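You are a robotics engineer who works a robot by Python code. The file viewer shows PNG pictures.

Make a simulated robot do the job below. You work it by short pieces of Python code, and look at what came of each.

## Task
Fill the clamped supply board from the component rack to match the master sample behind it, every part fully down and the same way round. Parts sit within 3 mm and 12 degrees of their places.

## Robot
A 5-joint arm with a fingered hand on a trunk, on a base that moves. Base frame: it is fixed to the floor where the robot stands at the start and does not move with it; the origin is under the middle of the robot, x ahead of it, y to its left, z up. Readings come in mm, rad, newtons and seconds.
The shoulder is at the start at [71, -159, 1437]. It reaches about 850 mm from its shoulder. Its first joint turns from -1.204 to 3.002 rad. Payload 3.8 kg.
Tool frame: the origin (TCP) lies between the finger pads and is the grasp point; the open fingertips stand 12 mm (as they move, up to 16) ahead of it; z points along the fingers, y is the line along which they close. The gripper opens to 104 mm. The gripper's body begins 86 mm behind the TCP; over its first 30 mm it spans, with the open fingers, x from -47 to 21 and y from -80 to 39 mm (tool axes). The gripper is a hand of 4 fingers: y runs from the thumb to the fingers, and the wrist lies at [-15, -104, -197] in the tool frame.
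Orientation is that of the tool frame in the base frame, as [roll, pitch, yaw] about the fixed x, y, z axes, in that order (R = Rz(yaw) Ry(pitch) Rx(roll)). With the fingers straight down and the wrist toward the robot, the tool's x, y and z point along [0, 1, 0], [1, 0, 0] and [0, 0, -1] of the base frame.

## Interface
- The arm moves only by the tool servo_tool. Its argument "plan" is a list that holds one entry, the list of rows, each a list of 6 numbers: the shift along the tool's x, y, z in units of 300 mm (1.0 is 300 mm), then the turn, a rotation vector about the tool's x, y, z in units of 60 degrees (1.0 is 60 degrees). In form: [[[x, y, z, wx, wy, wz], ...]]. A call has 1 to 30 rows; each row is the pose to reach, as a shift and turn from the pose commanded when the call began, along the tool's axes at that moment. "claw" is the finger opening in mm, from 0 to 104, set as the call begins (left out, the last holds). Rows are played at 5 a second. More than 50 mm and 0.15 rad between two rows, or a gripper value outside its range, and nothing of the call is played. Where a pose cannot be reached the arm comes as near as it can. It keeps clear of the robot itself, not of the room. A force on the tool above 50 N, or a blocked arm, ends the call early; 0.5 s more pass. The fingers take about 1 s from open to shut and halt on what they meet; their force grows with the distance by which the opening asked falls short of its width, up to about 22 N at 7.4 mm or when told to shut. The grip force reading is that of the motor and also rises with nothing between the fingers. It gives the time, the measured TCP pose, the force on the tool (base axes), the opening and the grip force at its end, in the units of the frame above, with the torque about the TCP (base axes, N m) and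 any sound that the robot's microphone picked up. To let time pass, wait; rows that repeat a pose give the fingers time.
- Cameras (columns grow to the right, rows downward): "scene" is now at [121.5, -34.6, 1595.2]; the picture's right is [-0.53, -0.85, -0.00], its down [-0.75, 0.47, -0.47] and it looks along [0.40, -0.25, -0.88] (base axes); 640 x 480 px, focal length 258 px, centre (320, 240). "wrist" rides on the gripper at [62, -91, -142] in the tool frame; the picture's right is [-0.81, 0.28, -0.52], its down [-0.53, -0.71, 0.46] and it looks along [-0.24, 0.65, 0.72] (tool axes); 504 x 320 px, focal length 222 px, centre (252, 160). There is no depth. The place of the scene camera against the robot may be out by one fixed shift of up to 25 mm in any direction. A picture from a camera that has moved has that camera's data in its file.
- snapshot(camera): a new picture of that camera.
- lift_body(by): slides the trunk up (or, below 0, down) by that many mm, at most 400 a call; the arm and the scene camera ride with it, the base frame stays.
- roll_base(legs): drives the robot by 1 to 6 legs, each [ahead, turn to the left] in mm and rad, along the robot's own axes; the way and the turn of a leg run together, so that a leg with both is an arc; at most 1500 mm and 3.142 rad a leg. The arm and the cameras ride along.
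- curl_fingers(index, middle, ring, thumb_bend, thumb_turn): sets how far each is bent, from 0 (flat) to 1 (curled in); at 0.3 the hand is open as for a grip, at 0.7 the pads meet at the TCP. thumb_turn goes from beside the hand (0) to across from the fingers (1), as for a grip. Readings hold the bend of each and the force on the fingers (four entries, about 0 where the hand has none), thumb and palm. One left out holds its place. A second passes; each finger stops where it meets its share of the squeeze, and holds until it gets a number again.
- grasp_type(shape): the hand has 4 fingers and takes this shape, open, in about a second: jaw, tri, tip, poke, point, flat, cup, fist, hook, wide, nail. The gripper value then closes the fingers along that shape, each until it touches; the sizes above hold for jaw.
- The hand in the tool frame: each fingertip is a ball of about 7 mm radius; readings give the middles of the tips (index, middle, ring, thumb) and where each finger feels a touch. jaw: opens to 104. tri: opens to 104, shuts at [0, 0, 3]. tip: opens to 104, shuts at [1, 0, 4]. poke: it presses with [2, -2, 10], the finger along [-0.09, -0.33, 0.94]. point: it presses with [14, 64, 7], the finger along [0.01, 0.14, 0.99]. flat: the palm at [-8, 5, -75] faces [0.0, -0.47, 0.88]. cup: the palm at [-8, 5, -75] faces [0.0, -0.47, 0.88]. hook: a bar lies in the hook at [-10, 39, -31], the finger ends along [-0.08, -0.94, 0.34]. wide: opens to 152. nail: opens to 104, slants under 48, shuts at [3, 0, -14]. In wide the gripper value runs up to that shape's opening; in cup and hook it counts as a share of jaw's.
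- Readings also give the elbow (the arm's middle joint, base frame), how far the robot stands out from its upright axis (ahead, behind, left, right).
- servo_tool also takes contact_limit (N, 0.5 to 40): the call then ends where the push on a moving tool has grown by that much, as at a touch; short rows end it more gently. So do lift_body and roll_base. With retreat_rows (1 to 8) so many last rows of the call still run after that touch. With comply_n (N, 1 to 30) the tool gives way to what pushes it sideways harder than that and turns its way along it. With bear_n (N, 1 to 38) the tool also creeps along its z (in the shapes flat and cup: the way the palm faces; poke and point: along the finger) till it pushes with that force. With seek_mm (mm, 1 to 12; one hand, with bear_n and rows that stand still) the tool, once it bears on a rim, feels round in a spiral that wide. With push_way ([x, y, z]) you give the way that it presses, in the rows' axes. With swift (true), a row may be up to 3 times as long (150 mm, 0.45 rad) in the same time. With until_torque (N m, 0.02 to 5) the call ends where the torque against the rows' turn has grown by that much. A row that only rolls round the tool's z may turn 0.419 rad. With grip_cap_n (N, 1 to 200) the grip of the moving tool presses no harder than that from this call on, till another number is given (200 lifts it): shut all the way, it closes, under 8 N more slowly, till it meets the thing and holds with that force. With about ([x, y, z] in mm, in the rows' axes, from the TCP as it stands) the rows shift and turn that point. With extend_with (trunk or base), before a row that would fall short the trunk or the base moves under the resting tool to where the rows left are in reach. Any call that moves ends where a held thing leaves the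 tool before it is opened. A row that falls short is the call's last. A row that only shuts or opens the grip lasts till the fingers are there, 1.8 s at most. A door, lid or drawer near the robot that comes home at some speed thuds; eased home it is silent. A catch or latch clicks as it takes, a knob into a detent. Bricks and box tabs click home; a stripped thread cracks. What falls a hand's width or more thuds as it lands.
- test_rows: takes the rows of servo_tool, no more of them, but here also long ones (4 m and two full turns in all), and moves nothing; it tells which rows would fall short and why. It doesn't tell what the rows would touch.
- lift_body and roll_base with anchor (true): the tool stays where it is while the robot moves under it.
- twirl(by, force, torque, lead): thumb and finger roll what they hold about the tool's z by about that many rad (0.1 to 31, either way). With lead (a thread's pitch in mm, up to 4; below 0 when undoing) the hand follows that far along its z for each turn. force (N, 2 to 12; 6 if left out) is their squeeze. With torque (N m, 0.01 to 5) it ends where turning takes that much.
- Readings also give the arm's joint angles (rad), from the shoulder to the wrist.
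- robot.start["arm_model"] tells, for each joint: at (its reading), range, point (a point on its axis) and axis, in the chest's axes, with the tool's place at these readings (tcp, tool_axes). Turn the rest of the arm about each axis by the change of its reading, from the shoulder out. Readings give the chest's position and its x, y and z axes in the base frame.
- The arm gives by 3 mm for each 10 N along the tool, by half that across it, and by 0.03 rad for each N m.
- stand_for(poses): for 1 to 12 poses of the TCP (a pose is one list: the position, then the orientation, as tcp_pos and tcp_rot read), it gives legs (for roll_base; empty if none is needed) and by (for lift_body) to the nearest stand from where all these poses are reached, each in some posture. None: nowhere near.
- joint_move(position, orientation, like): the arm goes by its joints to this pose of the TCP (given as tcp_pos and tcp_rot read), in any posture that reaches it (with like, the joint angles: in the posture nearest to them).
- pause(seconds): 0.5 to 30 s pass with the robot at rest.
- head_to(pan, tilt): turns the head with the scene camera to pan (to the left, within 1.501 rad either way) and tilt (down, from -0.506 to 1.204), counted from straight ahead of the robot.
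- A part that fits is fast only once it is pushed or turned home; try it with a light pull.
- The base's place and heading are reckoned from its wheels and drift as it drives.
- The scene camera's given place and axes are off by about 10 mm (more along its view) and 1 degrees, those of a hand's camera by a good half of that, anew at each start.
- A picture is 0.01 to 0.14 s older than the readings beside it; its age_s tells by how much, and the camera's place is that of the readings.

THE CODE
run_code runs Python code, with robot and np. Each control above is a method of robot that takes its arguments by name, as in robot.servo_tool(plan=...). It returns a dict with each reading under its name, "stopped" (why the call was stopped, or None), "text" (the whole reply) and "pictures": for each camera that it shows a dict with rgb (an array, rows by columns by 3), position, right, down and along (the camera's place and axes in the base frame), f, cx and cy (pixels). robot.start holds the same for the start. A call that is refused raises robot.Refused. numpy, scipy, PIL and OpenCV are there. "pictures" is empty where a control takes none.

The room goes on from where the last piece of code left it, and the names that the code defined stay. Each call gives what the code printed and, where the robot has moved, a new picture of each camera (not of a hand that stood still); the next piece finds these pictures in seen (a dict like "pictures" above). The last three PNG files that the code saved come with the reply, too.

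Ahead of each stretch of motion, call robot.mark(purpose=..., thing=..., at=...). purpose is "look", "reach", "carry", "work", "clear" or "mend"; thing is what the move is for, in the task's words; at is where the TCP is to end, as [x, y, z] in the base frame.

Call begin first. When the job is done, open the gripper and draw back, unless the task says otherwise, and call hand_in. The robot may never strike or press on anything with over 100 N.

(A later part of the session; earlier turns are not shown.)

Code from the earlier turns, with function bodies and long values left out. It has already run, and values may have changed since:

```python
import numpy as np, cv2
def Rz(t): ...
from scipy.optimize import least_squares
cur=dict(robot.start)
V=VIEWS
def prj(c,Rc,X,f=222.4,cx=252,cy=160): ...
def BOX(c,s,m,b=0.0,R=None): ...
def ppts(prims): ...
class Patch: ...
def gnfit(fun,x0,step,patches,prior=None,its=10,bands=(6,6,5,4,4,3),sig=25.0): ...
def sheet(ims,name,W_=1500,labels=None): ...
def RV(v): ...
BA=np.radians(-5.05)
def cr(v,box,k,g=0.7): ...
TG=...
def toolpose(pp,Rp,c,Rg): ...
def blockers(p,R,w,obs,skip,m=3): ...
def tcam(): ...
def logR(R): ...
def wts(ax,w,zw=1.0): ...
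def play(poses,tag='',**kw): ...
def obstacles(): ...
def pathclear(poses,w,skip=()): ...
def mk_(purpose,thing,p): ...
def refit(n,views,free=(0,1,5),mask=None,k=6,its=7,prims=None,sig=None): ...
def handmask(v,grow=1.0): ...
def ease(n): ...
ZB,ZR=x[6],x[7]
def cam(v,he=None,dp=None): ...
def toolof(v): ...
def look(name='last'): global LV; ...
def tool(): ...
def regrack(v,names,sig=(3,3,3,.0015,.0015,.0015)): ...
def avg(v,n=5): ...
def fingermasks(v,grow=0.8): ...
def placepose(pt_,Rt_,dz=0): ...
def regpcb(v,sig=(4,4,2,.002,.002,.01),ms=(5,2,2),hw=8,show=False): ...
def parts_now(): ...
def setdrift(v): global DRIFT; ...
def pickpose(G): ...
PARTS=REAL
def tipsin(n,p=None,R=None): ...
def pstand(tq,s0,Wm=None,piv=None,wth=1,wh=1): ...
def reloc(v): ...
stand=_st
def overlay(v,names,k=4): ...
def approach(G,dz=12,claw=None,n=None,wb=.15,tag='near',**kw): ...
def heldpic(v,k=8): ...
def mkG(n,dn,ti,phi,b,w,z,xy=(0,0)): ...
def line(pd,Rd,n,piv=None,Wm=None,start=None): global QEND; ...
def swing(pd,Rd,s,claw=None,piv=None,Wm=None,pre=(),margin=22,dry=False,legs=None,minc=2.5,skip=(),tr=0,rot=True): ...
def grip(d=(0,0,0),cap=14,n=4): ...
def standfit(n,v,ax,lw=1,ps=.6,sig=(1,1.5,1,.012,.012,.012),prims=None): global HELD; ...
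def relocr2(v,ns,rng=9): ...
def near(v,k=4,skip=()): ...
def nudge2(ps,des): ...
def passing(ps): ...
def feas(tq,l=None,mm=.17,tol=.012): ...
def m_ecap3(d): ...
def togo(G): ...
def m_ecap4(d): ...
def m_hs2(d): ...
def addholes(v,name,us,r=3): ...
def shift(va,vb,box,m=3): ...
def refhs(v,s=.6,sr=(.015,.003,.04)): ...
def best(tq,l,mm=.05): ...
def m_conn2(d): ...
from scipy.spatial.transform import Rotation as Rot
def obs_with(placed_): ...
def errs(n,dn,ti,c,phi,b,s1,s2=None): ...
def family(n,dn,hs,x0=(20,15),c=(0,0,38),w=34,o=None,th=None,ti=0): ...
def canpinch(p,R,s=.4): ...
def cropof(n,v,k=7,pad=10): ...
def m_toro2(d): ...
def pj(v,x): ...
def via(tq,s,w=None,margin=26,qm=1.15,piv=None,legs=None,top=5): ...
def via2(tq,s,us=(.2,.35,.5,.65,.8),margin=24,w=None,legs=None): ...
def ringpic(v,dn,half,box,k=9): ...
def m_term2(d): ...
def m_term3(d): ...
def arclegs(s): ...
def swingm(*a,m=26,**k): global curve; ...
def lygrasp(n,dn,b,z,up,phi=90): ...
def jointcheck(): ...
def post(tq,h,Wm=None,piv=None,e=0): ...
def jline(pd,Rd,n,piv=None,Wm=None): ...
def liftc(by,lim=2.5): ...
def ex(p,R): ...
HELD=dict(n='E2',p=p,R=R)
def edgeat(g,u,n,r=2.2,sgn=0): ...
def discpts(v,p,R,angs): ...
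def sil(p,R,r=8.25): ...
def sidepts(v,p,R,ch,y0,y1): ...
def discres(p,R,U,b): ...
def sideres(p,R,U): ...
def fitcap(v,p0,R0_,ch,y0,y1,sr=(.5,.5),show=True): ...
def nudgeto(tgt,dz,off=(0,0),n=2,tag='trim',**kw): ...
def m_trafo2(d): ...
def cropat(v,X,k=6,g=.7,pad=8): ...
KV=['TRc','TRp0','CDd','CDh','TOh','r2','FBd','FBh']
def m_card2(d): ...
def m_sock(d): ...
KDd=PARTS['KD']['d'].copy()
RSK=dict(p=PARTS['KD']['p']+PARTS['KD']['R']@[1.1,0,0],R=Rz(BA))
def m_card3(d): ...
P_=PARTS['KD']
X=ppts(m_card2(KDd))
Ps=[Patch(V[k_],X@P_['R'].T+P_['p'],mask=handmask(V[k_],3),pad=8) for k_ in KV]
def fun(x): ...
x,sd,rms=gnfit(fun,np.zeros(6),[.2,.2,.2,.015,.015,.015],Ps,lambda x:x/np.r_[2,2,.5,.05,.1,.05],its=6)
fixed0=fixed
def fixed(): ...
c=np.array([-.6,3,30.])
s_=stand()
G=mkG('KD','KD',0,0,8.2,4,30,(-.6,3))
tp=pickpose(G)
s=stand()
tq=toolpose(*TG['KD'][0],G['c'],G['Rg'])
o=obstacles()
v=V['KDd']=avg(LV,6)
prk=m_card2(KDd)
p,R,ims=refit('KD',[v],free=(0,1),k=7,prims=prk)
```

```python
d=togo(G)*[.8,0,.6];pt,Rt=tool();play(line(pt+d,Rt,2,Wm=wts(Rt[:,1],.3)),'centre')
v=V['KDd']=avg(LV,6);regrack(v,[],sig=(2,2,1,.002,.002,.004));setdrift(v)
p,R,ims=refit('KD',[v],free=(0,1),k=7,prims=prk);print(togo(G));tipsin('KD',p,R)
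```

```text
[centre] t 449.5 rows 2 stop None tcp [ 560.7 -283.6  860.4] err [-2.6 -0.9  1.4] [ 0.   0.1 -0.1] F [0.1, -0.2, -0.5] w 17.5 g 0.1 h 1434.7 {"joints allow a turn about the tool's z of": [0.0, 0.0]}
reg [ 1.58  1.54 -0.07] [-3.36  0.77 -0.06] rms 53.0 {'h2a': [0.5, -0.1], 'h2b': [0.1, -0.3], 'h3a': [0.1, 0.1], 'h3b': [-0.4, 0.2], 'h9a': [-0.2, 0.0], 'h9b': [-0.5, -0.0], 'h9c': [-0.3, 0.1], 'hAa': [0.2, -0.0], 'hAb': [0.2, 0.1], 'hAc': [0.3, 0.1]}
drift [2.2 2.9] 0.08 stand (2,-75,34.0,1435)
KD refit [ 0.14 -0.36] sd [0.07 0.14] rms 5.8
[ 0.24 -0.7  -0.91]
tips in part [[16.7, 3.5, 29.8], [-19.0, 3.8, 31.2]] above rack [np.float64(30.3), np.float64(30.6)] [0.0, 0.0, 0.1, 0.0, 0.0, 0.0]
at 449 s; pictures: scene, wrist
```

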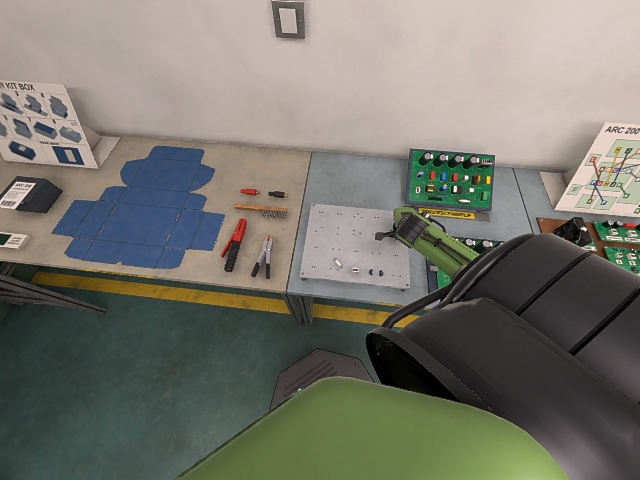

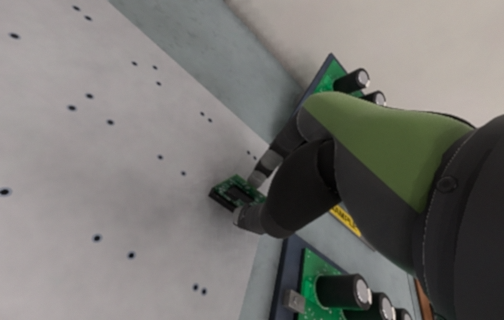

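```python
grip(d=(0,0,0),cap=20,n=4)
v=V['KDg']=avg(LV,8);regrack(v,[],sig=(1.5,1.5,.7,.002,.002,.003));setdrift(v);tipsin('KD');print(cur['touch'])
prs=m_card2(KDd)[:3]
im=standfit('KD',v,None,sig=(1,2,.7,.1,.02,.03),prims=prs);pt,Rt=tool();print(np.degrees(Rot.from_matrix(Rt@HELD['R']).as_euler('xyz')),pt+Rt@HELD['p'],PARTS['KD']['p'])
sheet([im],'a.png')
```

```text
[close] t 451.8 rows 4 stop None tcp [ 562.4 -281.4  860.4] err [ 0.2  1.1 -0.2] [ 0.3 -0.   0. ] F [0.3, -0.6, -0.4] w 0.7 g 19.7 h 1434.7 {'mean force': [0.35, -0.08, -0.15], 'touch': [[1.9, 3.6, 4.3], None, None, [-0.1, -2.6, 3.2]], "joints allow a turn about the tool's z of": [0.0, 0.0]}
[20.1, 0.0, 0.0, 0.0, 19.3, 0.0] [[1.3, 7.0, 3.9], [-0.4, -7.9, 3.4]]
reg [ 0.25 -0.37 -0.21] [-3.87  1.28 -0.83] rms 51.5 {'h2a': [0.5, -0.1], 'h2b': [0.1, -0.3], 'h3a': [0.1, 0.1], 'h3b': [-0.4, 0.2], 'h9a': [-0.2, 0.0], 'h9b': [-0.5, -0.1], 'h9c': [-0.2, 0.1], 'hAa': [0.1, -0.0], 'hAb': [0.2, 0.1], 'hAc': [0.2, 0.1]}
drift [2.1 2.6] 0.09 stand (2,-76,34.0,1435)
tips in part [[7.0, 4.5, 30.3], [-7.9, 2.9, 31.0]] above rack [np.float64(30.5), np.float64(30.8)] [20.1, 0.0, 0.0, 0.0, 19.3, 0.0]
[[1.9, 3.6, 4.3], None, None, [-0.1, -2.6, 3.2]]
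KD infit [-0.53  1.49  0.1   7.78 -1.8  -0.33] sd [0.23 0.25 0.33 0.42 0.61 0.77] rms 7.3
height, pinch [0.36]
tips in part [[5.5, 5.2, 31.2], [-9.4, 3.4, 29.9]] above rack [np.float64(30.5), np.float64(30.8)] [20.1, 0.0, 0.0, 0.0, 19.3, 0.0]
[-1.67  5.99 -5.62] [ 561.54 -287.45  826.28] [ 564.38 -286.19  826.1 ]
at 452 s; pictures: scene, wrist, a.png
```

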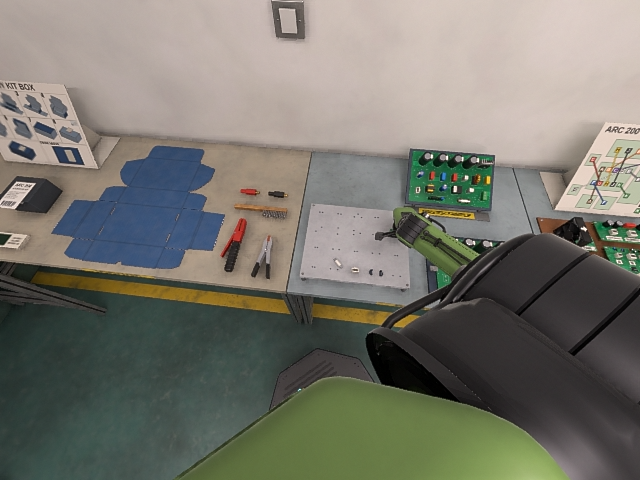

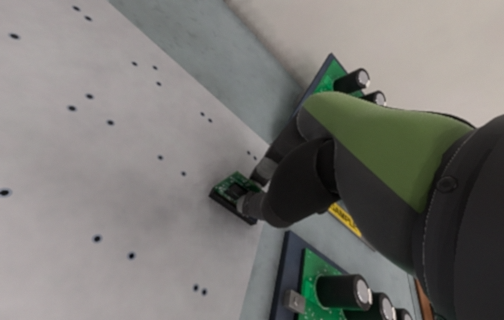

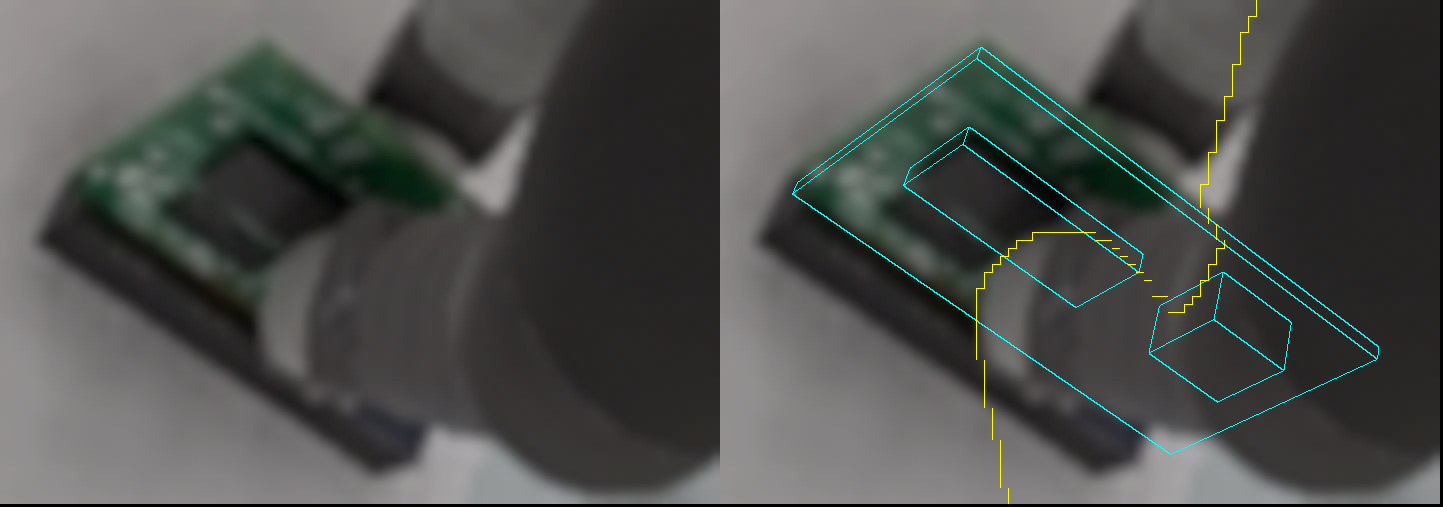

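```python
Pk=dict(p=RSK['p'].copy(),R=Rz(np.radians(-4.9)))
def cardfit(views,mask=lambda v:fingermasks(v)[1],sk=RSK,x0=np.zeros(6),sg=(.3,.5,.3,.01,.1,.015)):
    X=ppts(m_card2(KDd));Ps=[Patch(v_,X@sk['R'].T+sk['p'],mask=mask(v_),pad=8,ss=4,extra=np.dstack([cv2.GaussianBlur(fingermasks(v_)[0].astype(np.float32),(0,0),g) for g in(1,3)])) for v_ in views]
    def fun(x):
        Q=RV(x[3:]);pr=m_card2(KDd);s_=pr[3];s_['c']=Q.T@(np.array([0,0,4.3])-[0,0,5]-x[:3])+[0,0,5];s_['R']=Q.T;return pr,sk['p']+sk['R']@(x[:3]+[0,0,5]-Q@[0,0,5]),sk['R']@Q
    x,sd,rms=gnfit(fun,x0,[.2,.2,.2,.015,.015,.015],Ps,lambda x:x/np.array(sg),its=8);print('card',x[:3].round(2),np.degrees(x[3:]).round(1),round(rms,1));pr,p,R=fun(x);return p,R,[a.pic(pr,p,R,k=7,both=True) for a in Ps]
p0,R0k,im0=cardfit([V['KDd']]);p,R,im1=cardfit([V['KDg']],x0=np.array([0,0,0,0,.03,0]));sheet(im0+im1,'a.png');tipsin('KD',p,R)
```

```text
card [-0.52  0.24 -0.4 ] [ 0.5 -0.3  1. ] 5.8
card [-0.56  0.09 -0.35] [-0.1  4.9  0.9] 6.5
tips in part [[4.3, 4.4, 31.3], [-10.6, 2.9, 30.3]] above rack [np.float64(30.5), np.float64(30.8)] [20.1, 0.0, 0.0, 0.0, 19.3, 0.0]
at 452 s; pictures: a.png
```

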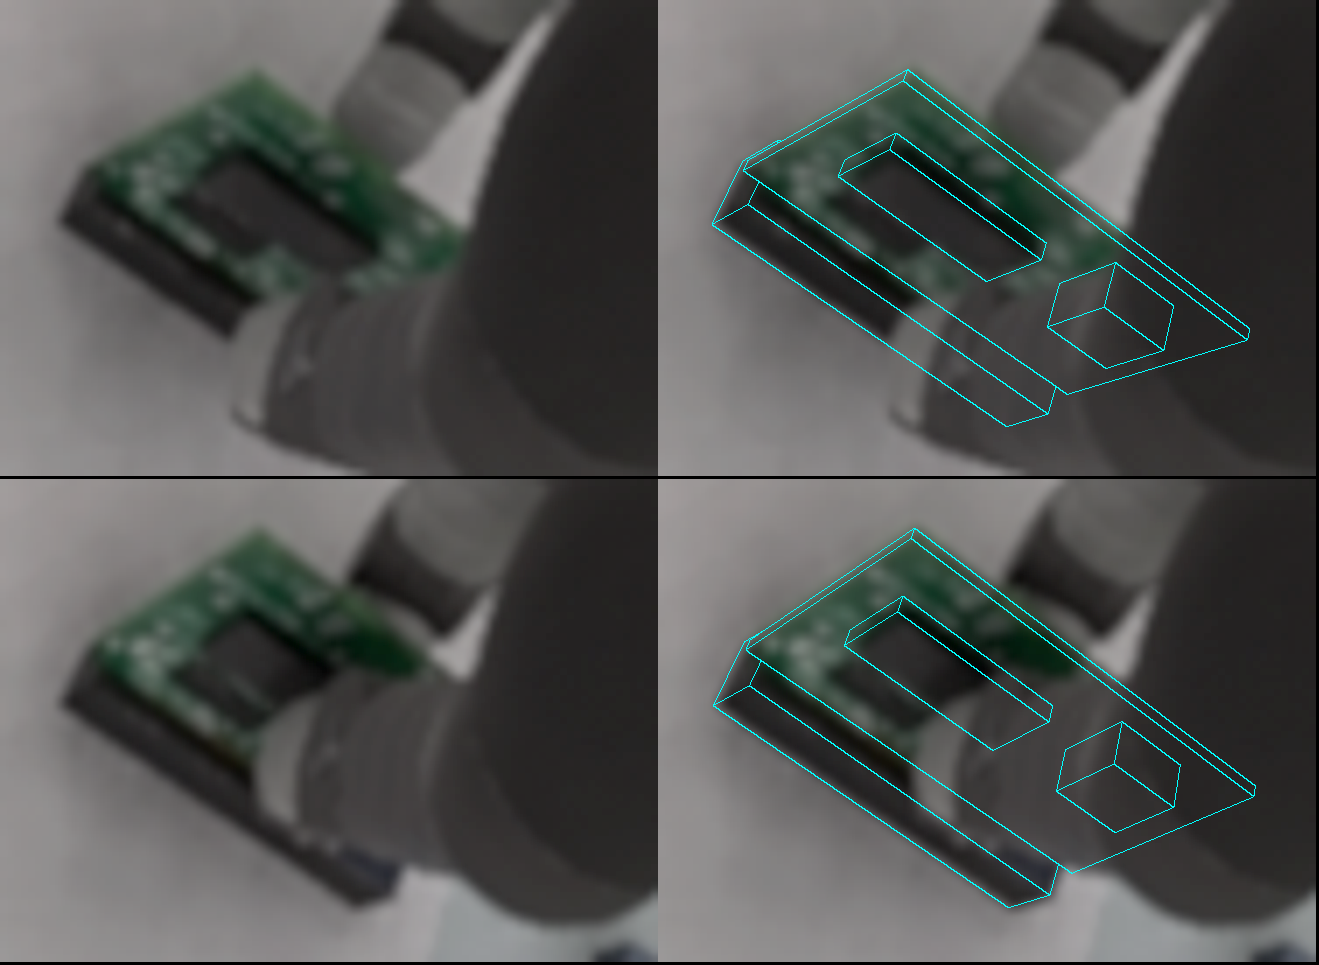

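```python
pt,Rt=tool();HELD=dict(n='KD',p=Rt.T@(p-pt),R=Rt.T@R);tgt=TG['KD'][0]
mk_('carry','card',placepose(*tgt,0)[0])
r=play(line(pt+[.6,0,20],Rt,np.array([2,5,9,14,20])/20,Wm=wts(Rt[:,1],.3)),'pull',contact_limit=12);print(r.get('heard'));cur.pop('heard',None)
v=V['KDl']=avg(LV,10);regrack(v,[],sig=(1.5,1.5,.7,.002,.002,.003));setdrift(v);print(cur['finger forces'],cur['fingertips'][0],cur['fingertips'][3],cur['touch'])
sheet([heldpic(v,8),cr(v,(195,160,285,240),11,.7)],'a.png')
```

```text
[pull] t 453.4 rows 5 stop None tcp [ 563.4 -281.2  880.2] err [ 0.4  1.  -0.2] [ 0.4 -0.2  0.2] F [-0.6, 0.1, 0.0] w 0.0 g 20.0 h 1434.7 {'touch': [[0.8, 3.7, 4.0], None, None, [0.3, -2.8, 3.6]], "joints allow a turn about the tool's z of": [0.0, 0.0]}
None
reg [-0.13  0.22  0.38] [-3.32  2.81 -3.19] rms 49.8 {'h2a': [0.5, -0.1], 'h2b': [0.1, -0.3], 'h3a': [0.1, 0.1], 'h3b': [-0.4, 0.2], 'h9a': [-0.2, 0.0], 'h9b': [-0.4, -0.0], 'h9c': [-0.2, 0.1], 'hAa': [0.1, -0.1], 'hAb': [0.2, 0.0], 'hAc': [0.3, 0.1]}
drift [2.5 4. ] -0.1 stand (2,-74,33.8,1435)
[19.4, 0.1, 0.0, 0.0, 19.4, 0.1] [1.3, 7.0, 3.9] [-0.4, -7.9, 3.4] [[0.8, 3.7, 4.0], None, None, [0.3, -2.8, 3.6]]
at 453 s; pictures: scene, wrist, a.png
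```

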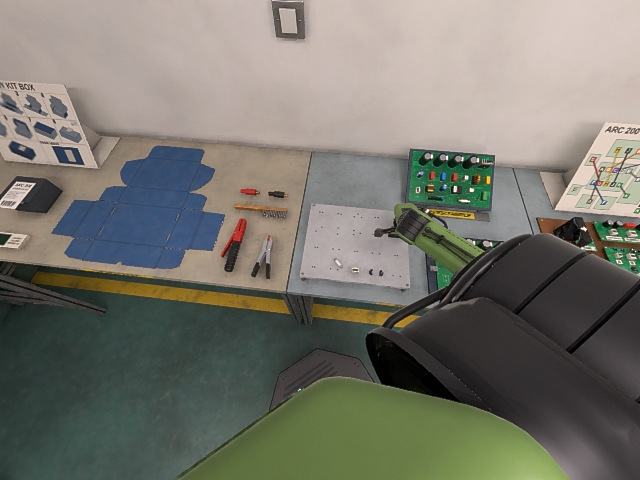

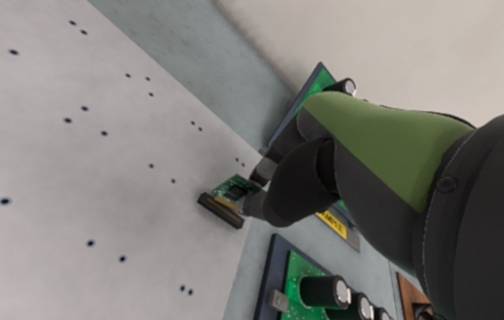

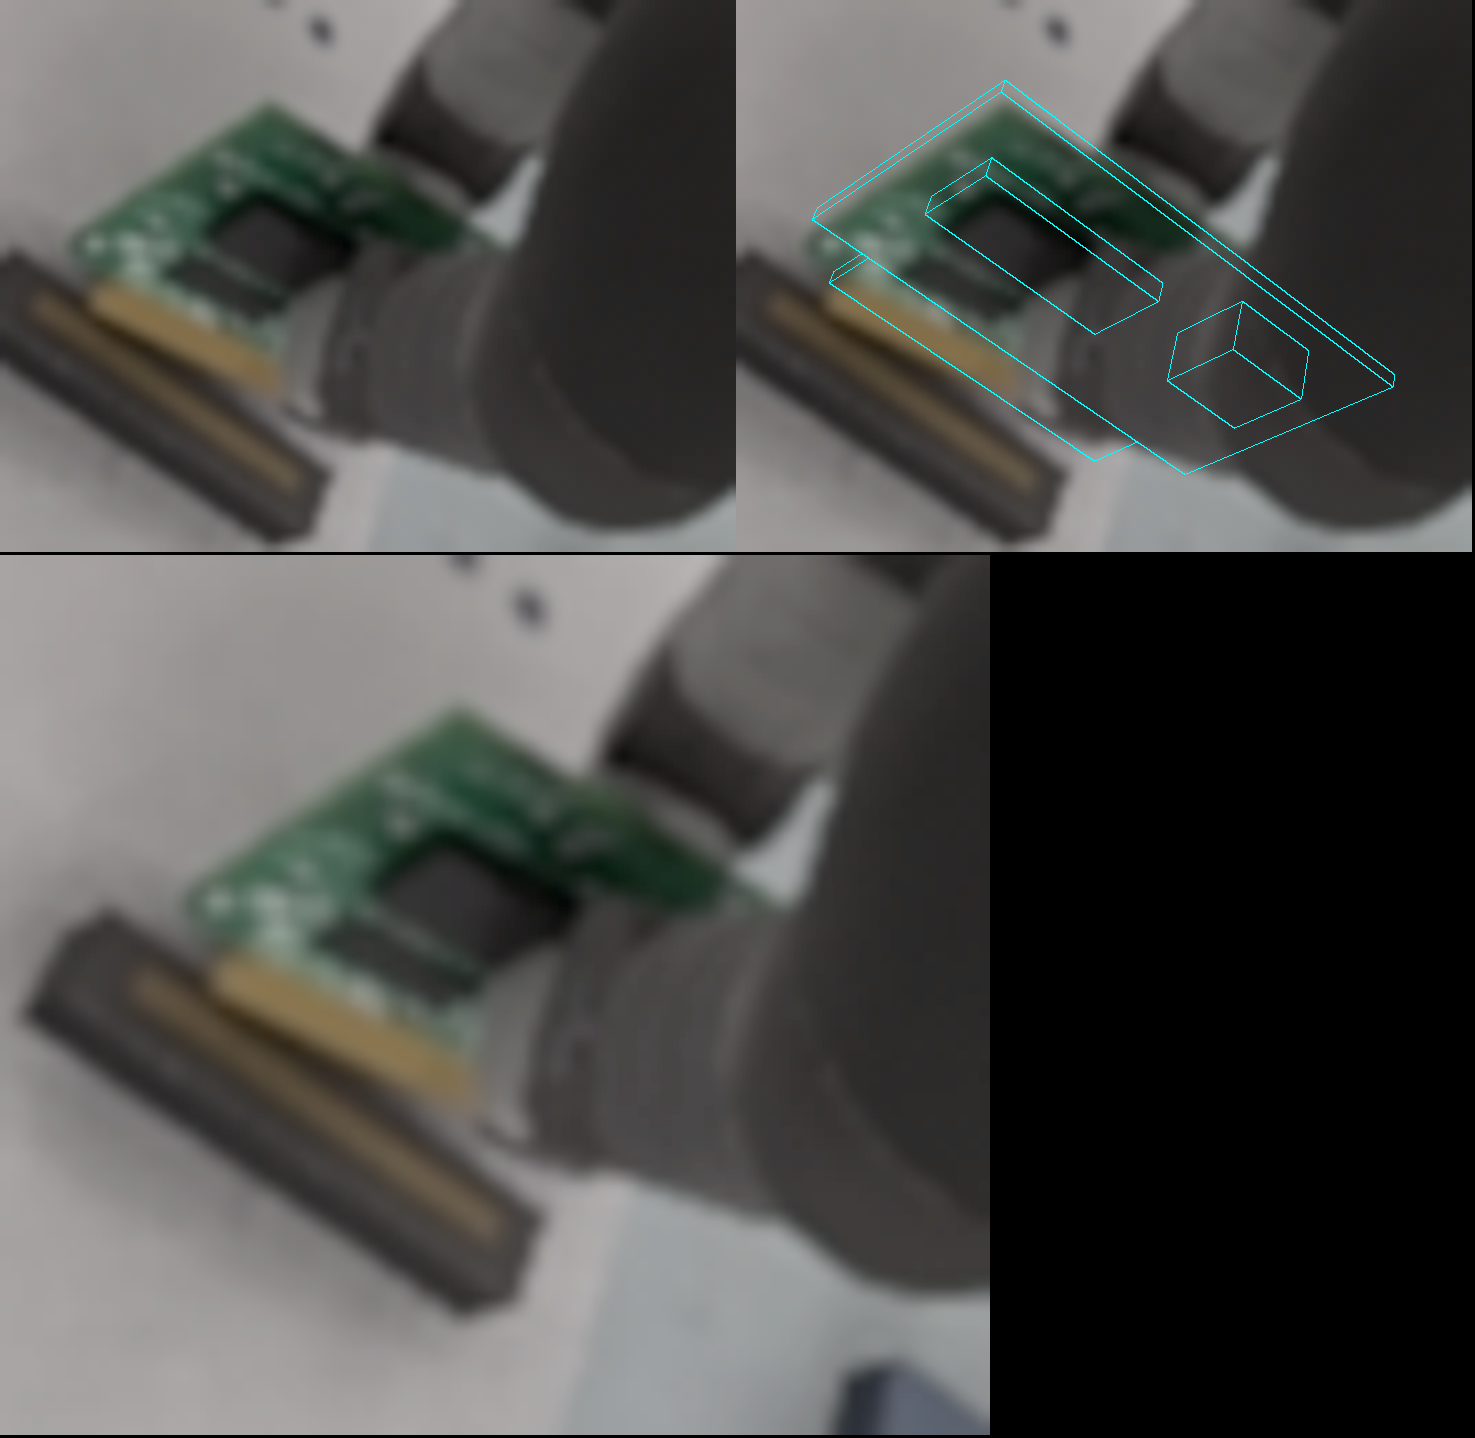

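```python
KD1=dict(PARTS['KD'])
def cardtex(v,p,R,cm=None,k=8):
    c,Rc=cm or cam(v);ys=30-(np.arange(60*k)+.5)/k;zs=45-(np.arange(47*k)+.5)/k;X=np.stack(np.broadcast_arrays(-.8,ys[None],zs[:,None]),-1)@R.T+p;uv=prj(c,Rc,X).astype(np.float32)-.5
    return cv2.remap(v['rgb'],uv[...,0],uv[...,1],cv2.INTER_CUBIC)
def brighten(a):return (255*(a/255.)**.65).astype(np.uint8)
prs=m_card3(PARTS['KD']['d'])
def cp(p,R):
    t=np.array(cur['fingertips']);return [((R.T@(t[0]+[0,1.3,0]-p))[0]-4.6)/.7,((R.T@(t[3]+[0,1.3,0]-p))[0]+10.3)/.7]
Q=RV(np.radians([0,0,-7]));pv=np.array([.5,0,3.6]);p1=pv+Q@(HELD['p']-pv);R1=Q@HELD['R']
for sgn in(1,-1):
    Q=RV(np.radians([0,0,7*sgn]));print(sgn,prj(*tcam(),pv+Q@(HELD['p']-pv)+Q@HELD['R']@[0,27.7,41.9]),np.array([195+460/11,160+(705-555)/11]))
ims=[brighten(cardtex(V[k],KD1['p'],KD1['R'])) for k in('FBd','FBh','TRp0','TRc','KDh','KDd')];sheet(ims,'a.png')
```

```text
1 [238.29 169.65] [236.82 173.64]
-1 [234.72 174.16] [236.82 173.64]
at 453 s; pictures: a.png
```

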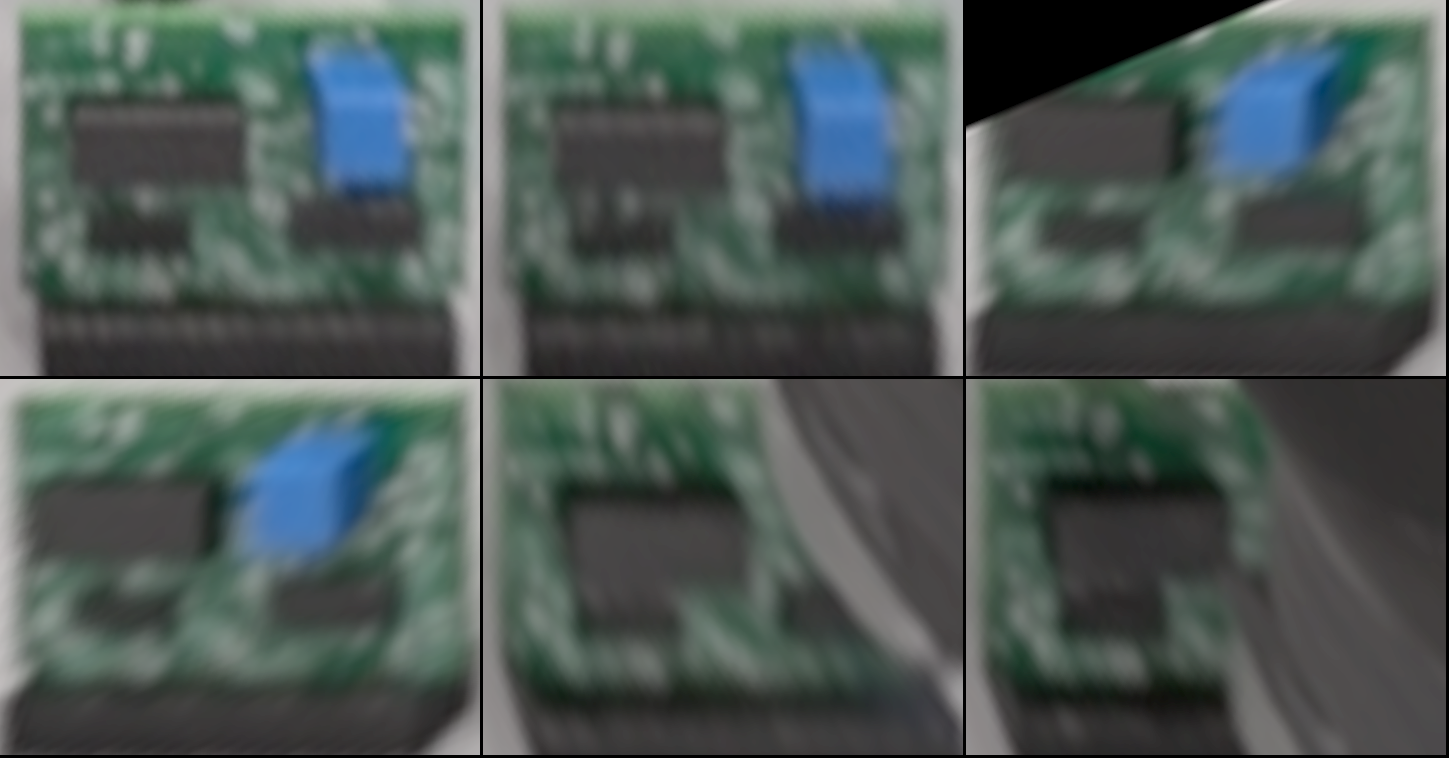

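```python
W2=KDd[0]/2;TOPz=KDd[1];SHz=KDd[2]
def cardedges(zb=1.5,tw=20):
    return {'side':((.8,W2,13),(.8,W2,39)),'top':((.8,25,TOPz),(.8,13,TOPz)),'top2':((.8,-3.5,TOPz),(.8,-6,TOPz)),'sh':((-.8,26.5,SHz),(-.8,23,SHz)),
            'tb':((-.8,17,zb),(-.8,-4,zb)),'tt':((-.8,16,SHz),(-.8,-3,SHz)),'te':((0,tw,zb+1.5),(0,tw,7)),'ict':((-.8,20.5,33.7),(-.8,12,33.7)),'ics':((-.8,22.2,25),(-.8,22.2,32))}
def trace(v,p,R,E,chs,r=2.0):
    out={}
    for k,ch in chs.items():
        A,B=[prj(*tcam(),p+R@np.array(a,float)) for a in E[k]];L=np.linalg.norm(B-A);t=(B-A)/L;n=np.array([t[1],-t[0]]);g=v['rgb'].astype(float)@np.array(ch)
        out[k]=np.array([edgeat(g,A+t*u,n,r)[0] for u in np.linspace(0,L,max(3,int(L/1.0)))])
    return out
def eres(p,R,E,U):
    o={}
    for k,u in U.items():
        A,B=[prj(*tcam(),p+R@np.array(a,float)) for a in E[k]];t=(B-A)/np.linalg.norm(B-A);o[k]=(u-A)@np.array([t[1],-t[0]])
    return o
def showe(v,p,R,E,U,box=(195,162,275,228),k=11):
    im=cr(v,box,k,.7).copy()
    for a in E.values():A,B=[((prj(*tcam(),p+R@np.array(x,float))-box[:2])*k).astype(int).tolist() for x in a];cv2.line(im,A,B,(0,255,255),1)
    for u in U.values():
        for x in u:cv2.circle(im,((x-box[:2])*k).astype(int).tolist(),2,(255,0,0),-1)
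    return im
pt,Rt=toolof(V['KDd']);pd_,Rd_=Rt.T@(KD1['p']-pt),Rt.T@KD1['R'];E=cardedges()
chs={'side':(1,0,.3),'top':(1,-.6,.6),'ict':(0,1,0),'ics':(0,1,0)}
Ud=trace(V['KDd'],pd_,Rd_,E,chs);rd=eres(pd_,Rd_,E,Ud);print({k:np.polyfit(np.linspace(-1,1,len(r)),r,1).round(2) for k,r in rd.items()})
# rough start from hand-picked corners
uv=lambda x,y:np.array([195+x/11,160+(y-555)/11]);pts=[((.8,W2,TOPz),uv(460,703)),((0,W2,SHz),uv(185,912)),((-.8,20,1.5),uv(205,985))]
def posex(x):Q=RV(x[3:6]);return pv+Q@(HELD['p']-pv)+x[:3],Q@HELD['R']
f=lambda x:np.r_[np.concatenate([(prj(*tcam(),posex(x)[0]+posex(x)[1]@np.array(a))-u)/w for (a,u),w in zip(pts,(.4,.5,1.5))]),x/[.6,1,.6,.2,.03,.2],cp(*posex(x))]
x=least_squares(f,np.zeros(6)).x;print(x[:3],np.degrees(x[3:]));p,R=posex(x)
chl={'side':(1,0,.3),'top':(1,-.6,.6),'ict':(0,1,0),'ics':(0,1,0),'tb':(1,.5,-1),'tt':(1,-.6,-.4),'te':(1,.5,-1),'sh':(1,-1,.3)}
Ul=trace(v,p,R,E,chl);sheet([showe(V['KDd'],pd_,Rd_,E,Ud),showe(v,p,R,E,Ul)],'a.png',W_=1800)
```

```text
{'side': array([ 0.01, -0.67]), 'top': array([0.13, 0.64]), 'ict': array([-0.11, -0.36]), 'ics': array([ 0.66, -0.82])}
[-0.89 -0.   -0.23] [ 3.17  1.35 -7.93]
at 453 s; pictures: a.png
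```

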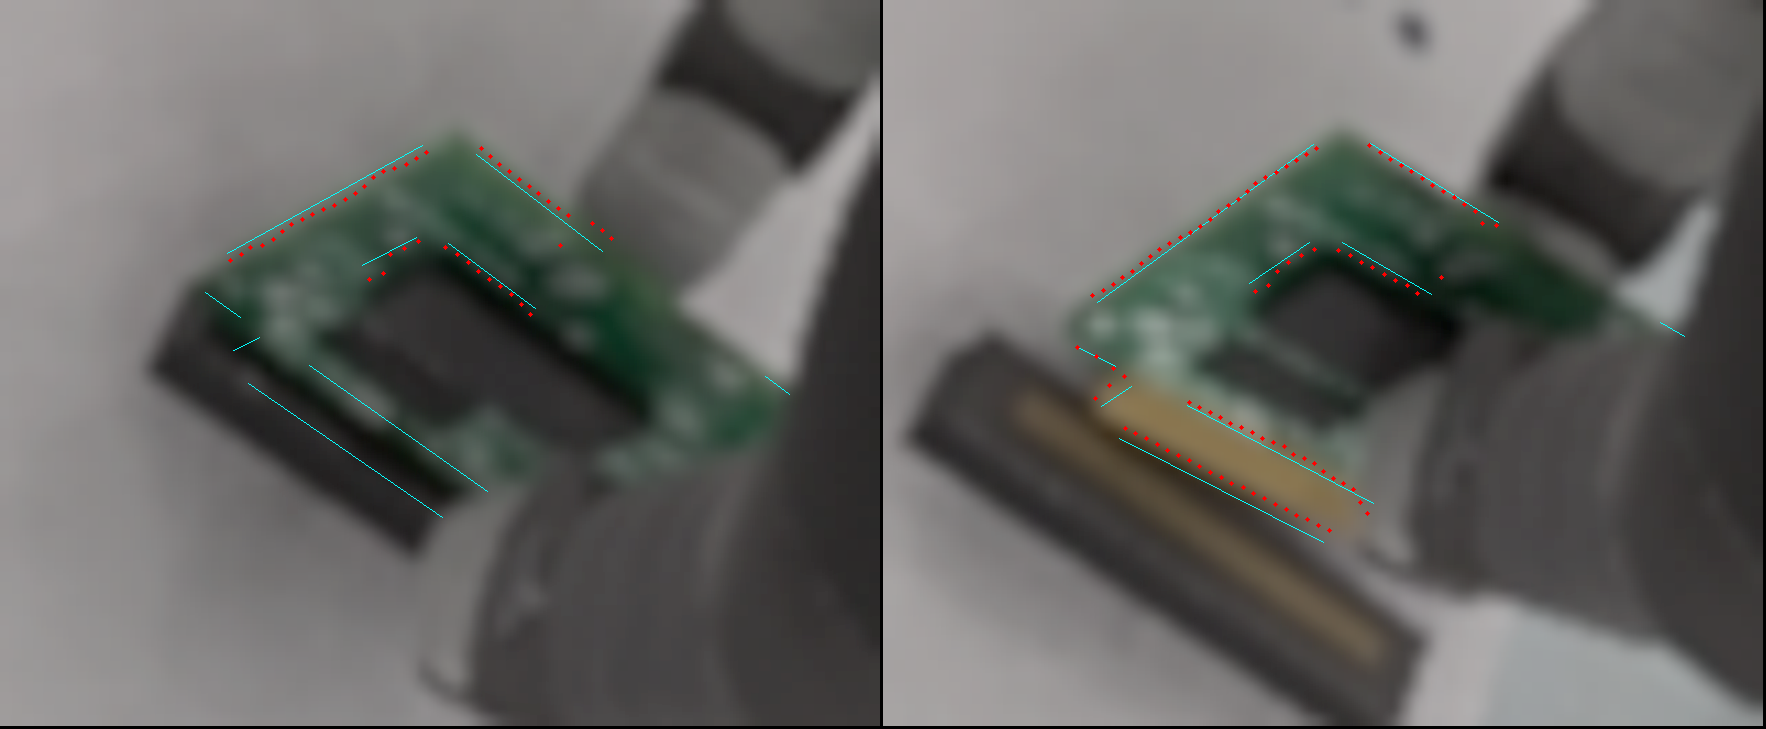

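```python
H1=dict(HELD)
def fitcard(v,p,R,chl,zb0=2.5,tw0=20.5,free=True,base=None,sg=(.7,1,.7,.2,.025,.2),drop={}):
    base=base or H1;zb,tw=zb0,tw0
    def posex(x):Q=RV(x[3:6]);return pv+Q@(base['p']-pv)+x[:3],Q@base['R']
    Q=R@base['R'].T;x=np.r_[p-pv-Q@(base['p']-pv),logR(Q),zb,tw,np.zeros(len(chl))]
    for it in range(3):
        U=trace(v,p,R,cardedges(zb,tw),chl,1.6);U={k:u[drop.get(k,slice(None))] for k,u in U.items()}
        def f(x):
            r=eres(*posex(x),cardedges(x[6],x[7]),U);b=x[8:]
            return np.r_[np.concatenate([(r[k]-b[i])/.15 for i,k in enumerate(chl)]),(b-[BI.get(k,0) for k in chl])/[SB.get(k,.35) for k in chl],x[:6]/np.array(sg),cp(*posex(x)),(x[6]-zb0)/(1.5 if free else .01),(x[7]-tw0)/(1 if free else .01)]
        s=least_squares(f,x,loss='soft_l1');x=s.x;p,R=posex(x);zb,tw=x[6:8]
    sd=np.sqrt(np.diag(np.linalg.inv(s.jac.T@s.jac)));print('shift',x[:3].round(2),'turn',np.degrees(x[3:6]).round(1),'sd',np.degrees(sd[3:6]).round(1),'zb,tw',x[6:8].round(2),sd[6:8].round(2),dict(zip(chl,x[8:].round(2).tolist())),np.round(cp(p,R),1),'tongue',(p+R@[0,0,zb]).round(2))
    return p,R,x,showe(v,p,R,cardedges(zb,tw),U)
BI={'side':-.1,'top':.1,'ict':-.8,'ics':-.4};SB={'tt':1,'ict':.5,'ics':.6}
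p,R,x,im=fitcard(v,p,R,chl,drop={'top':slice(0,-2),'ict':slice(0,-1),'tt':slice(0,-2)});sheet([im],'a.png')
pt,Rt=tool();print('world euler',Rot.from_matrix(Rt@R).as_euler('xyz',degrees=True),pt+Rt@(p+R@[0,0,x[6]]))
```

```text
shift [-0.47 -0.02 -0.24] turn [ 1.8  2.8 -9.3] sd [0.8 0.6 0.6] zb,tw [ 2.34 20.26] [0.71 0.48] {'side': -0.02, 'top': 0.09, 'ict': -0.46, 'ics': -0.85, 'tb': -0.02, 'tt': 0.06, 'te': -0.04, 'sh': -0.04} [-0.1 -0. ] tongue [ 1.83 -0.53 32.21]
world euler [1.2  7.73 4.93] [ 562.93 -285.36  848.52]
at 453 s; pictures: a.png
```

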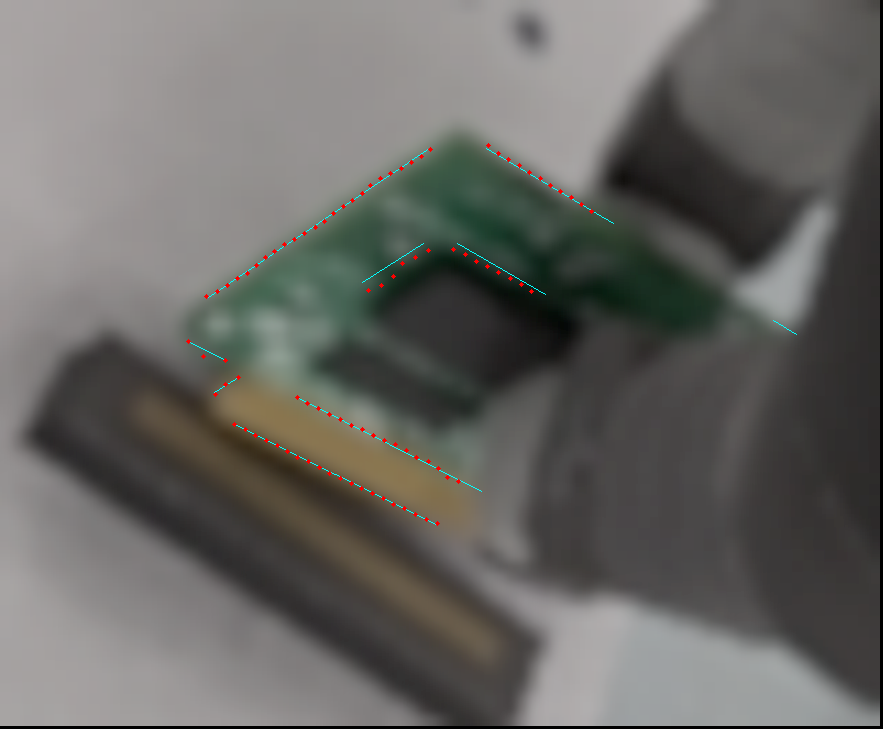

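```python
HELD.update(p=p,R=R);PARTS['KD']['d'][16:18]=40.4,2.3;H2=dict(HELD)
KP=lambda:HELD['p']+HELD['R']@[0,0,2.3]
tq=placepose(*tgt,5);B=feas(tq,stand()[:2],mm=.17);k=np.abs(B[1]-stand()[3]).argsort()[:10];print([(round(B[0][i]),int(B[1][i]),B[2][i].round(2).tolist()) for i in k])
s=pstand(tq,(B[0][k[0]],stand()[3]),piv=KP(),wh=100);o=obstacles();print(blockers(*placepose(*tgt,0),4,o,('KD',),15),blockers(*placepose(*tgt,0),16,o,('KD',),15))
th=placepose(*tgt,22);swing(th[0],th[1],s,piv=KP(),dry=True);res=via2(th,s,us=(.3,.6,.8,1))
```

```text
[(-5, 1435, [-0.2, 0.45, 1.44, -0.48, 0.4]), (-4, 1435, [-0.22, 0.47, 1.44, -0.48, 0.43]), (-4, 1430, [-0.23, 0.48, 1.46, -0.49, 0.43]), (-5, 1430, [-0.21, 0.46, 1.46, -0.5, 0.4]), (-4, 1440, [-0.21, 0.46, 1.42, -0.46, 0.42]), (-3, 1425, [-0.25, 0.5, 1.49, -0.51, 0.47]), (-4, 1425, [-0.23, 0.49, 1.48, -0.51, 0.44]), (-5, 1425, [-0.22, 0.47, 1.48, -0.51, 0.41]), (-4, 1445, [-0.2, 0.45, 1.39, -0.44, 0.41]), (-4, 1420, [-0.24, 0.49, 1.51, -0.53, 0.45])]
stand (2,-74,-4.8,1435) [-0.21  0.46  1.44 -0.48  0.4 ] [-0. -0. -0.]
{'socket': 14} {'TR': 13}
swing raise 45 q [-0.31  0.57  1.69 -0.59  0.52] sweep {'rsock': (34.8, 9), 'E1': (38.8, 28), 'rack': (43.0, 0)} path {'rsock': (19.0, 0), 'rack': (27.2, 0), 'table': (63.3, 0)} rows 6
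0.3 24 [-0.36  0.7   1.68 -0.84  0.87] {'rsock': (25.7, 1), 'E1': (29.5, 14), 'E2': (33.1, 21)} end offset [-61. -62.  37.] start [ 565. -247.  893.]
0.6 32 [-0.33  0.64  1.68 -0.73  0.71] {'rsock': (26.0, 3), 'E1': (29.8, 17), 'rack': (34.5, 0)} end offset [-36. -37.  37.] start [ 569. -211.  893.]
0.8 40 [-0.32  0.61  1.69 -0.66  0.61] {'rsock': (31.4, 5), 'E1': (35.2, 19), 'E2': (39.3, 25)} end offset [-18. -19.  42.] start [ 572. -187.  898.]
1 40 [-0.3   0.56  1.67 -0.58  0.5 ] {'rsock': (30.8, 7), 'E1': (34.7, 21), 'E2': (38.4, 27)} end offset [-0. -1. 40.] start [ 575. -162.  896.]
at 453 s; pictures: none, as the robot has not moved
```

```python
swing(th[0],th[1],s,piv=KP())
v=V['KDv']=avg(LV,8);reloc(v)
def koffs(tgt=tgt):
    p,R=parts_now();print('tongue ends vs slot top',[(tgt[1].T@(p+R@np.array([0,y,2.3])-tgt[0])-[0,y,8.5]).round(2).tolist() for y in(20,-20)],'tilt/yaw',np.degrees(tgt[1].T@logR(R@tgt[1].T)).round(1))
koffs();print(cur['finger forces'],cur['fingertips'][0],cur['fingertips'][3],shift(V['KDl'],v,(218,178,246,198),3))
pstand(placepose(*tgt,5),(np.degrees(stand()[2]),stand()[3]),piv=KP(),wth=300,wh=300)
sheet([showe(v,HELD['p'],HELD['R'],cardedges(2.3,20.2),{})],'a.png')
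```

```text
swing raise 45 q [-0.31  0.57  1.69 -0.59  0.52] sweep {'rsock': (34.8, 9), 'E1': (38.8, 28), 'rack': (43.0, 0)} path {'rsock': (19.0, 0), 'rack': (27.2, 0), 'table': (63.3, 0)} rows 6
nudge ['10/5', '5/6']
[swing] t 455.1 rows 6 stop None tcp [ 573.3 -162.   899.6] err [ 0.7 -0.7 -1. ] [ 0.1 -0.2 -0.2] F [-0.1, 0.1, -0.3] w 0.0 g 19.9 h 1434.7 {'touch': [[0.9, 3.4, 4.0], None, None, [0.5, -2.4, 3.0]], "joints allow a turn about the tool's z of": [0.0, 0.0]}
turn -38.6 None stand (2,-74,-5.8,1435) wanted -4.8
regpcb [ 0.4  -0.56 -0.72] [-0.   0.1  9.2] n 43 res 0.05
drift [-0.6  0.1] -0.3 stand (-1,-78,-5.3,1435)
tongue ends vs slot top [[-5.3, -7.33, 59.24], [-5.04, -7.33, 59.37]] tilt/yaw [-0.2 -3.   0.4]
[20.1, 0.1, 0.0, 0.0, 20.1, 0.0] [1.3, 7.0, 3.9] [-0.4, -6.2, 3.0] (array([-0.06, -0.76]), 0.83)
stand (-1,-78,-5.3,1435) [-0.19  0.44  1.44 -0.49  0.38] [-0. -0. -0.]
at 457 s; pictures: scene, wrist, a.png
```

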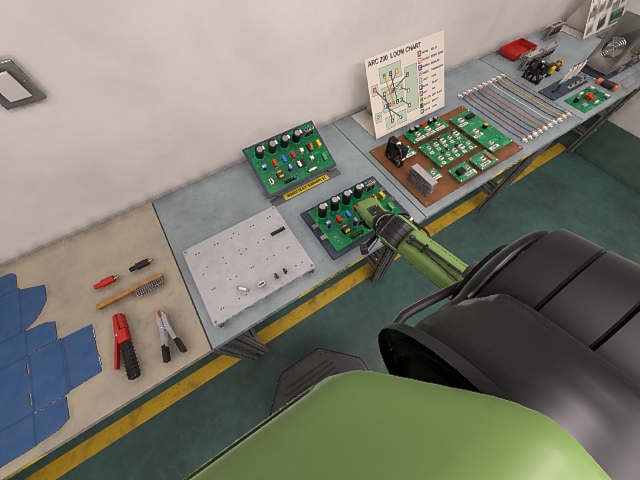

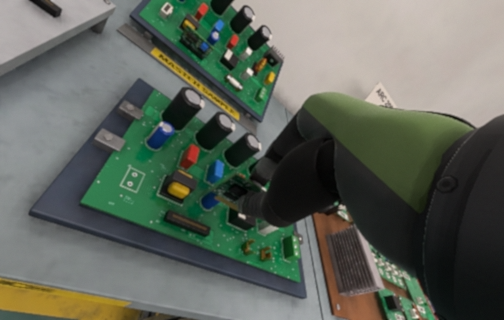

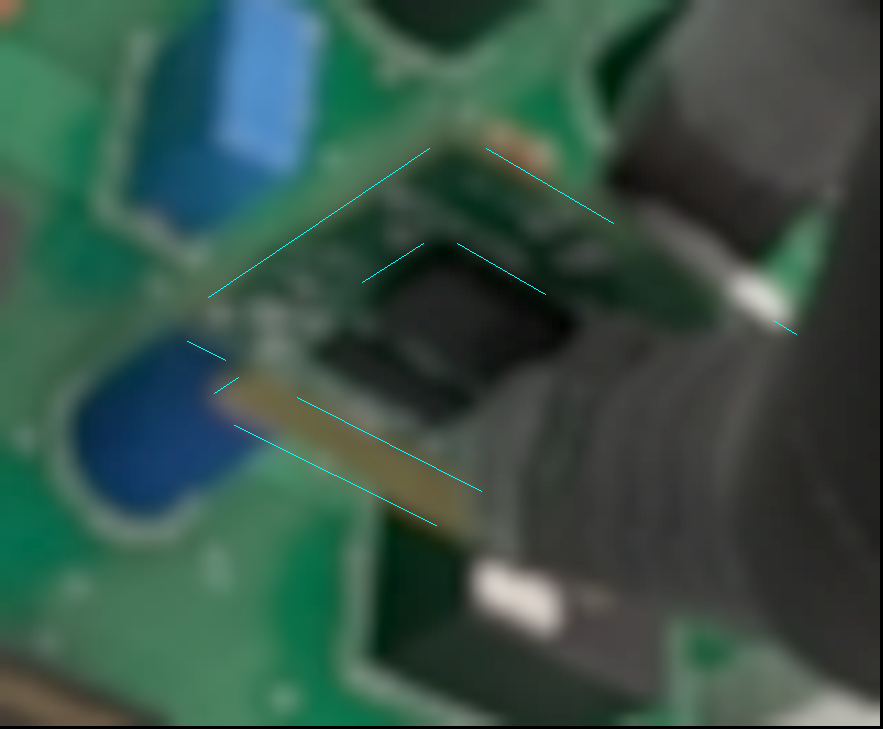

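```python
def kmove(dz,off=(0,0),n=5,tag='lower',rot=(0,0,0),**kw):
    """dz: tongue above the slot's top"""
    Rp=tgt[1]@RV(np.radians(rot));tip=tgt[0]+tgt[1]@[off[0],off[1],8.5+dz];Rd=Rp@HELD['R'].T;ps=line(tip-Rd@KP(),Rd,ease(n) if np.isscalar(n) else n,piv=KP(),Wm=np.diag([1,.5,1.5]));print('left',np.degrees(logR(ps[-1][1]@Rd.T)).round(1),pathclear(ps,3,('socket',)));return play(ps,tag,**kw)
kmove(5.5,n=5)
v=V['KDp0']=avg(LV,14);regpcb(v);setdrift(v);koffs();print(cur['finger forces'],cur['fingertips'][0],cur['fingertips'][3],[shift(V['KDl'],v,b_,3) for b_ in((218,178,246,198),(212,184,228,198),(226,178,246,192))])
def showk(v,U={}):
    box=(195,162,275,228);k=11;im=showe(v,HELD['p'],HELD['R'],cardedges(2.3,20.2),U);c,Rc=cam(v);X=np.array([[a*1.3,b*20.5,8.5] for a,b in((1,1),(1,-1),(-1,-1),(-1,1))])@tgt[1].T+tgt[0]
    cv2.polylines(im,[((prj(c,Rc,X)-box[:2])*k).astype(np.int32)],True,(255,0,255),1);return im
sheet([cr(v,(195,162,275,228),11,.6),showk(v)],'a.png',W_=1800)
```

```text
left [-0.1 -0.2 -0. ] {'pcb': (14.0, 4), 'TR': (19.9, 4), 'table': (24.0, 4)}
[lower] t 459.3 rows 5 stop None tcp [ 392.9 -500.8  844.9] err [-2.2 -2.4 -0.8] [ 0.2 -0.1 -0.1] F [0.0, -0.8, -0.1] w 1.2 g 19.9 h 1434.7 {'touch': [[2.0, 2.5, 4.6], None, None, [1.9, -3.1, 3.0]], "joints allow a turn about the tool's z of": [0.0, 0.0]}
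regpcb [ 1.6   1.35 -0.08] [-0.2 -0.1  2.1] n 56 res 0.07
drift [-0.2  1. ] -0.19 stand (-1,-77,-5.1,1435)
tongue ends vs slot top [[-0.24, -0.84, 4.65], [-0.21, -0.84, 4.6]] tilt/yaw [ 0.1 -0.3  0. ]
[19.4, 0.0, 0.0, 0.0, 19.3, 0.0] [1.0, 7.3, 4.3] [4.2, -7.3, 2.8] [(array([2.71, 3.71]), 0.19), (array([5.15, 3.33]), 0.32), (array([-1.56,  1.82]), 0.13)]
at 459 s; pictures: scene, wrist, a.png
```

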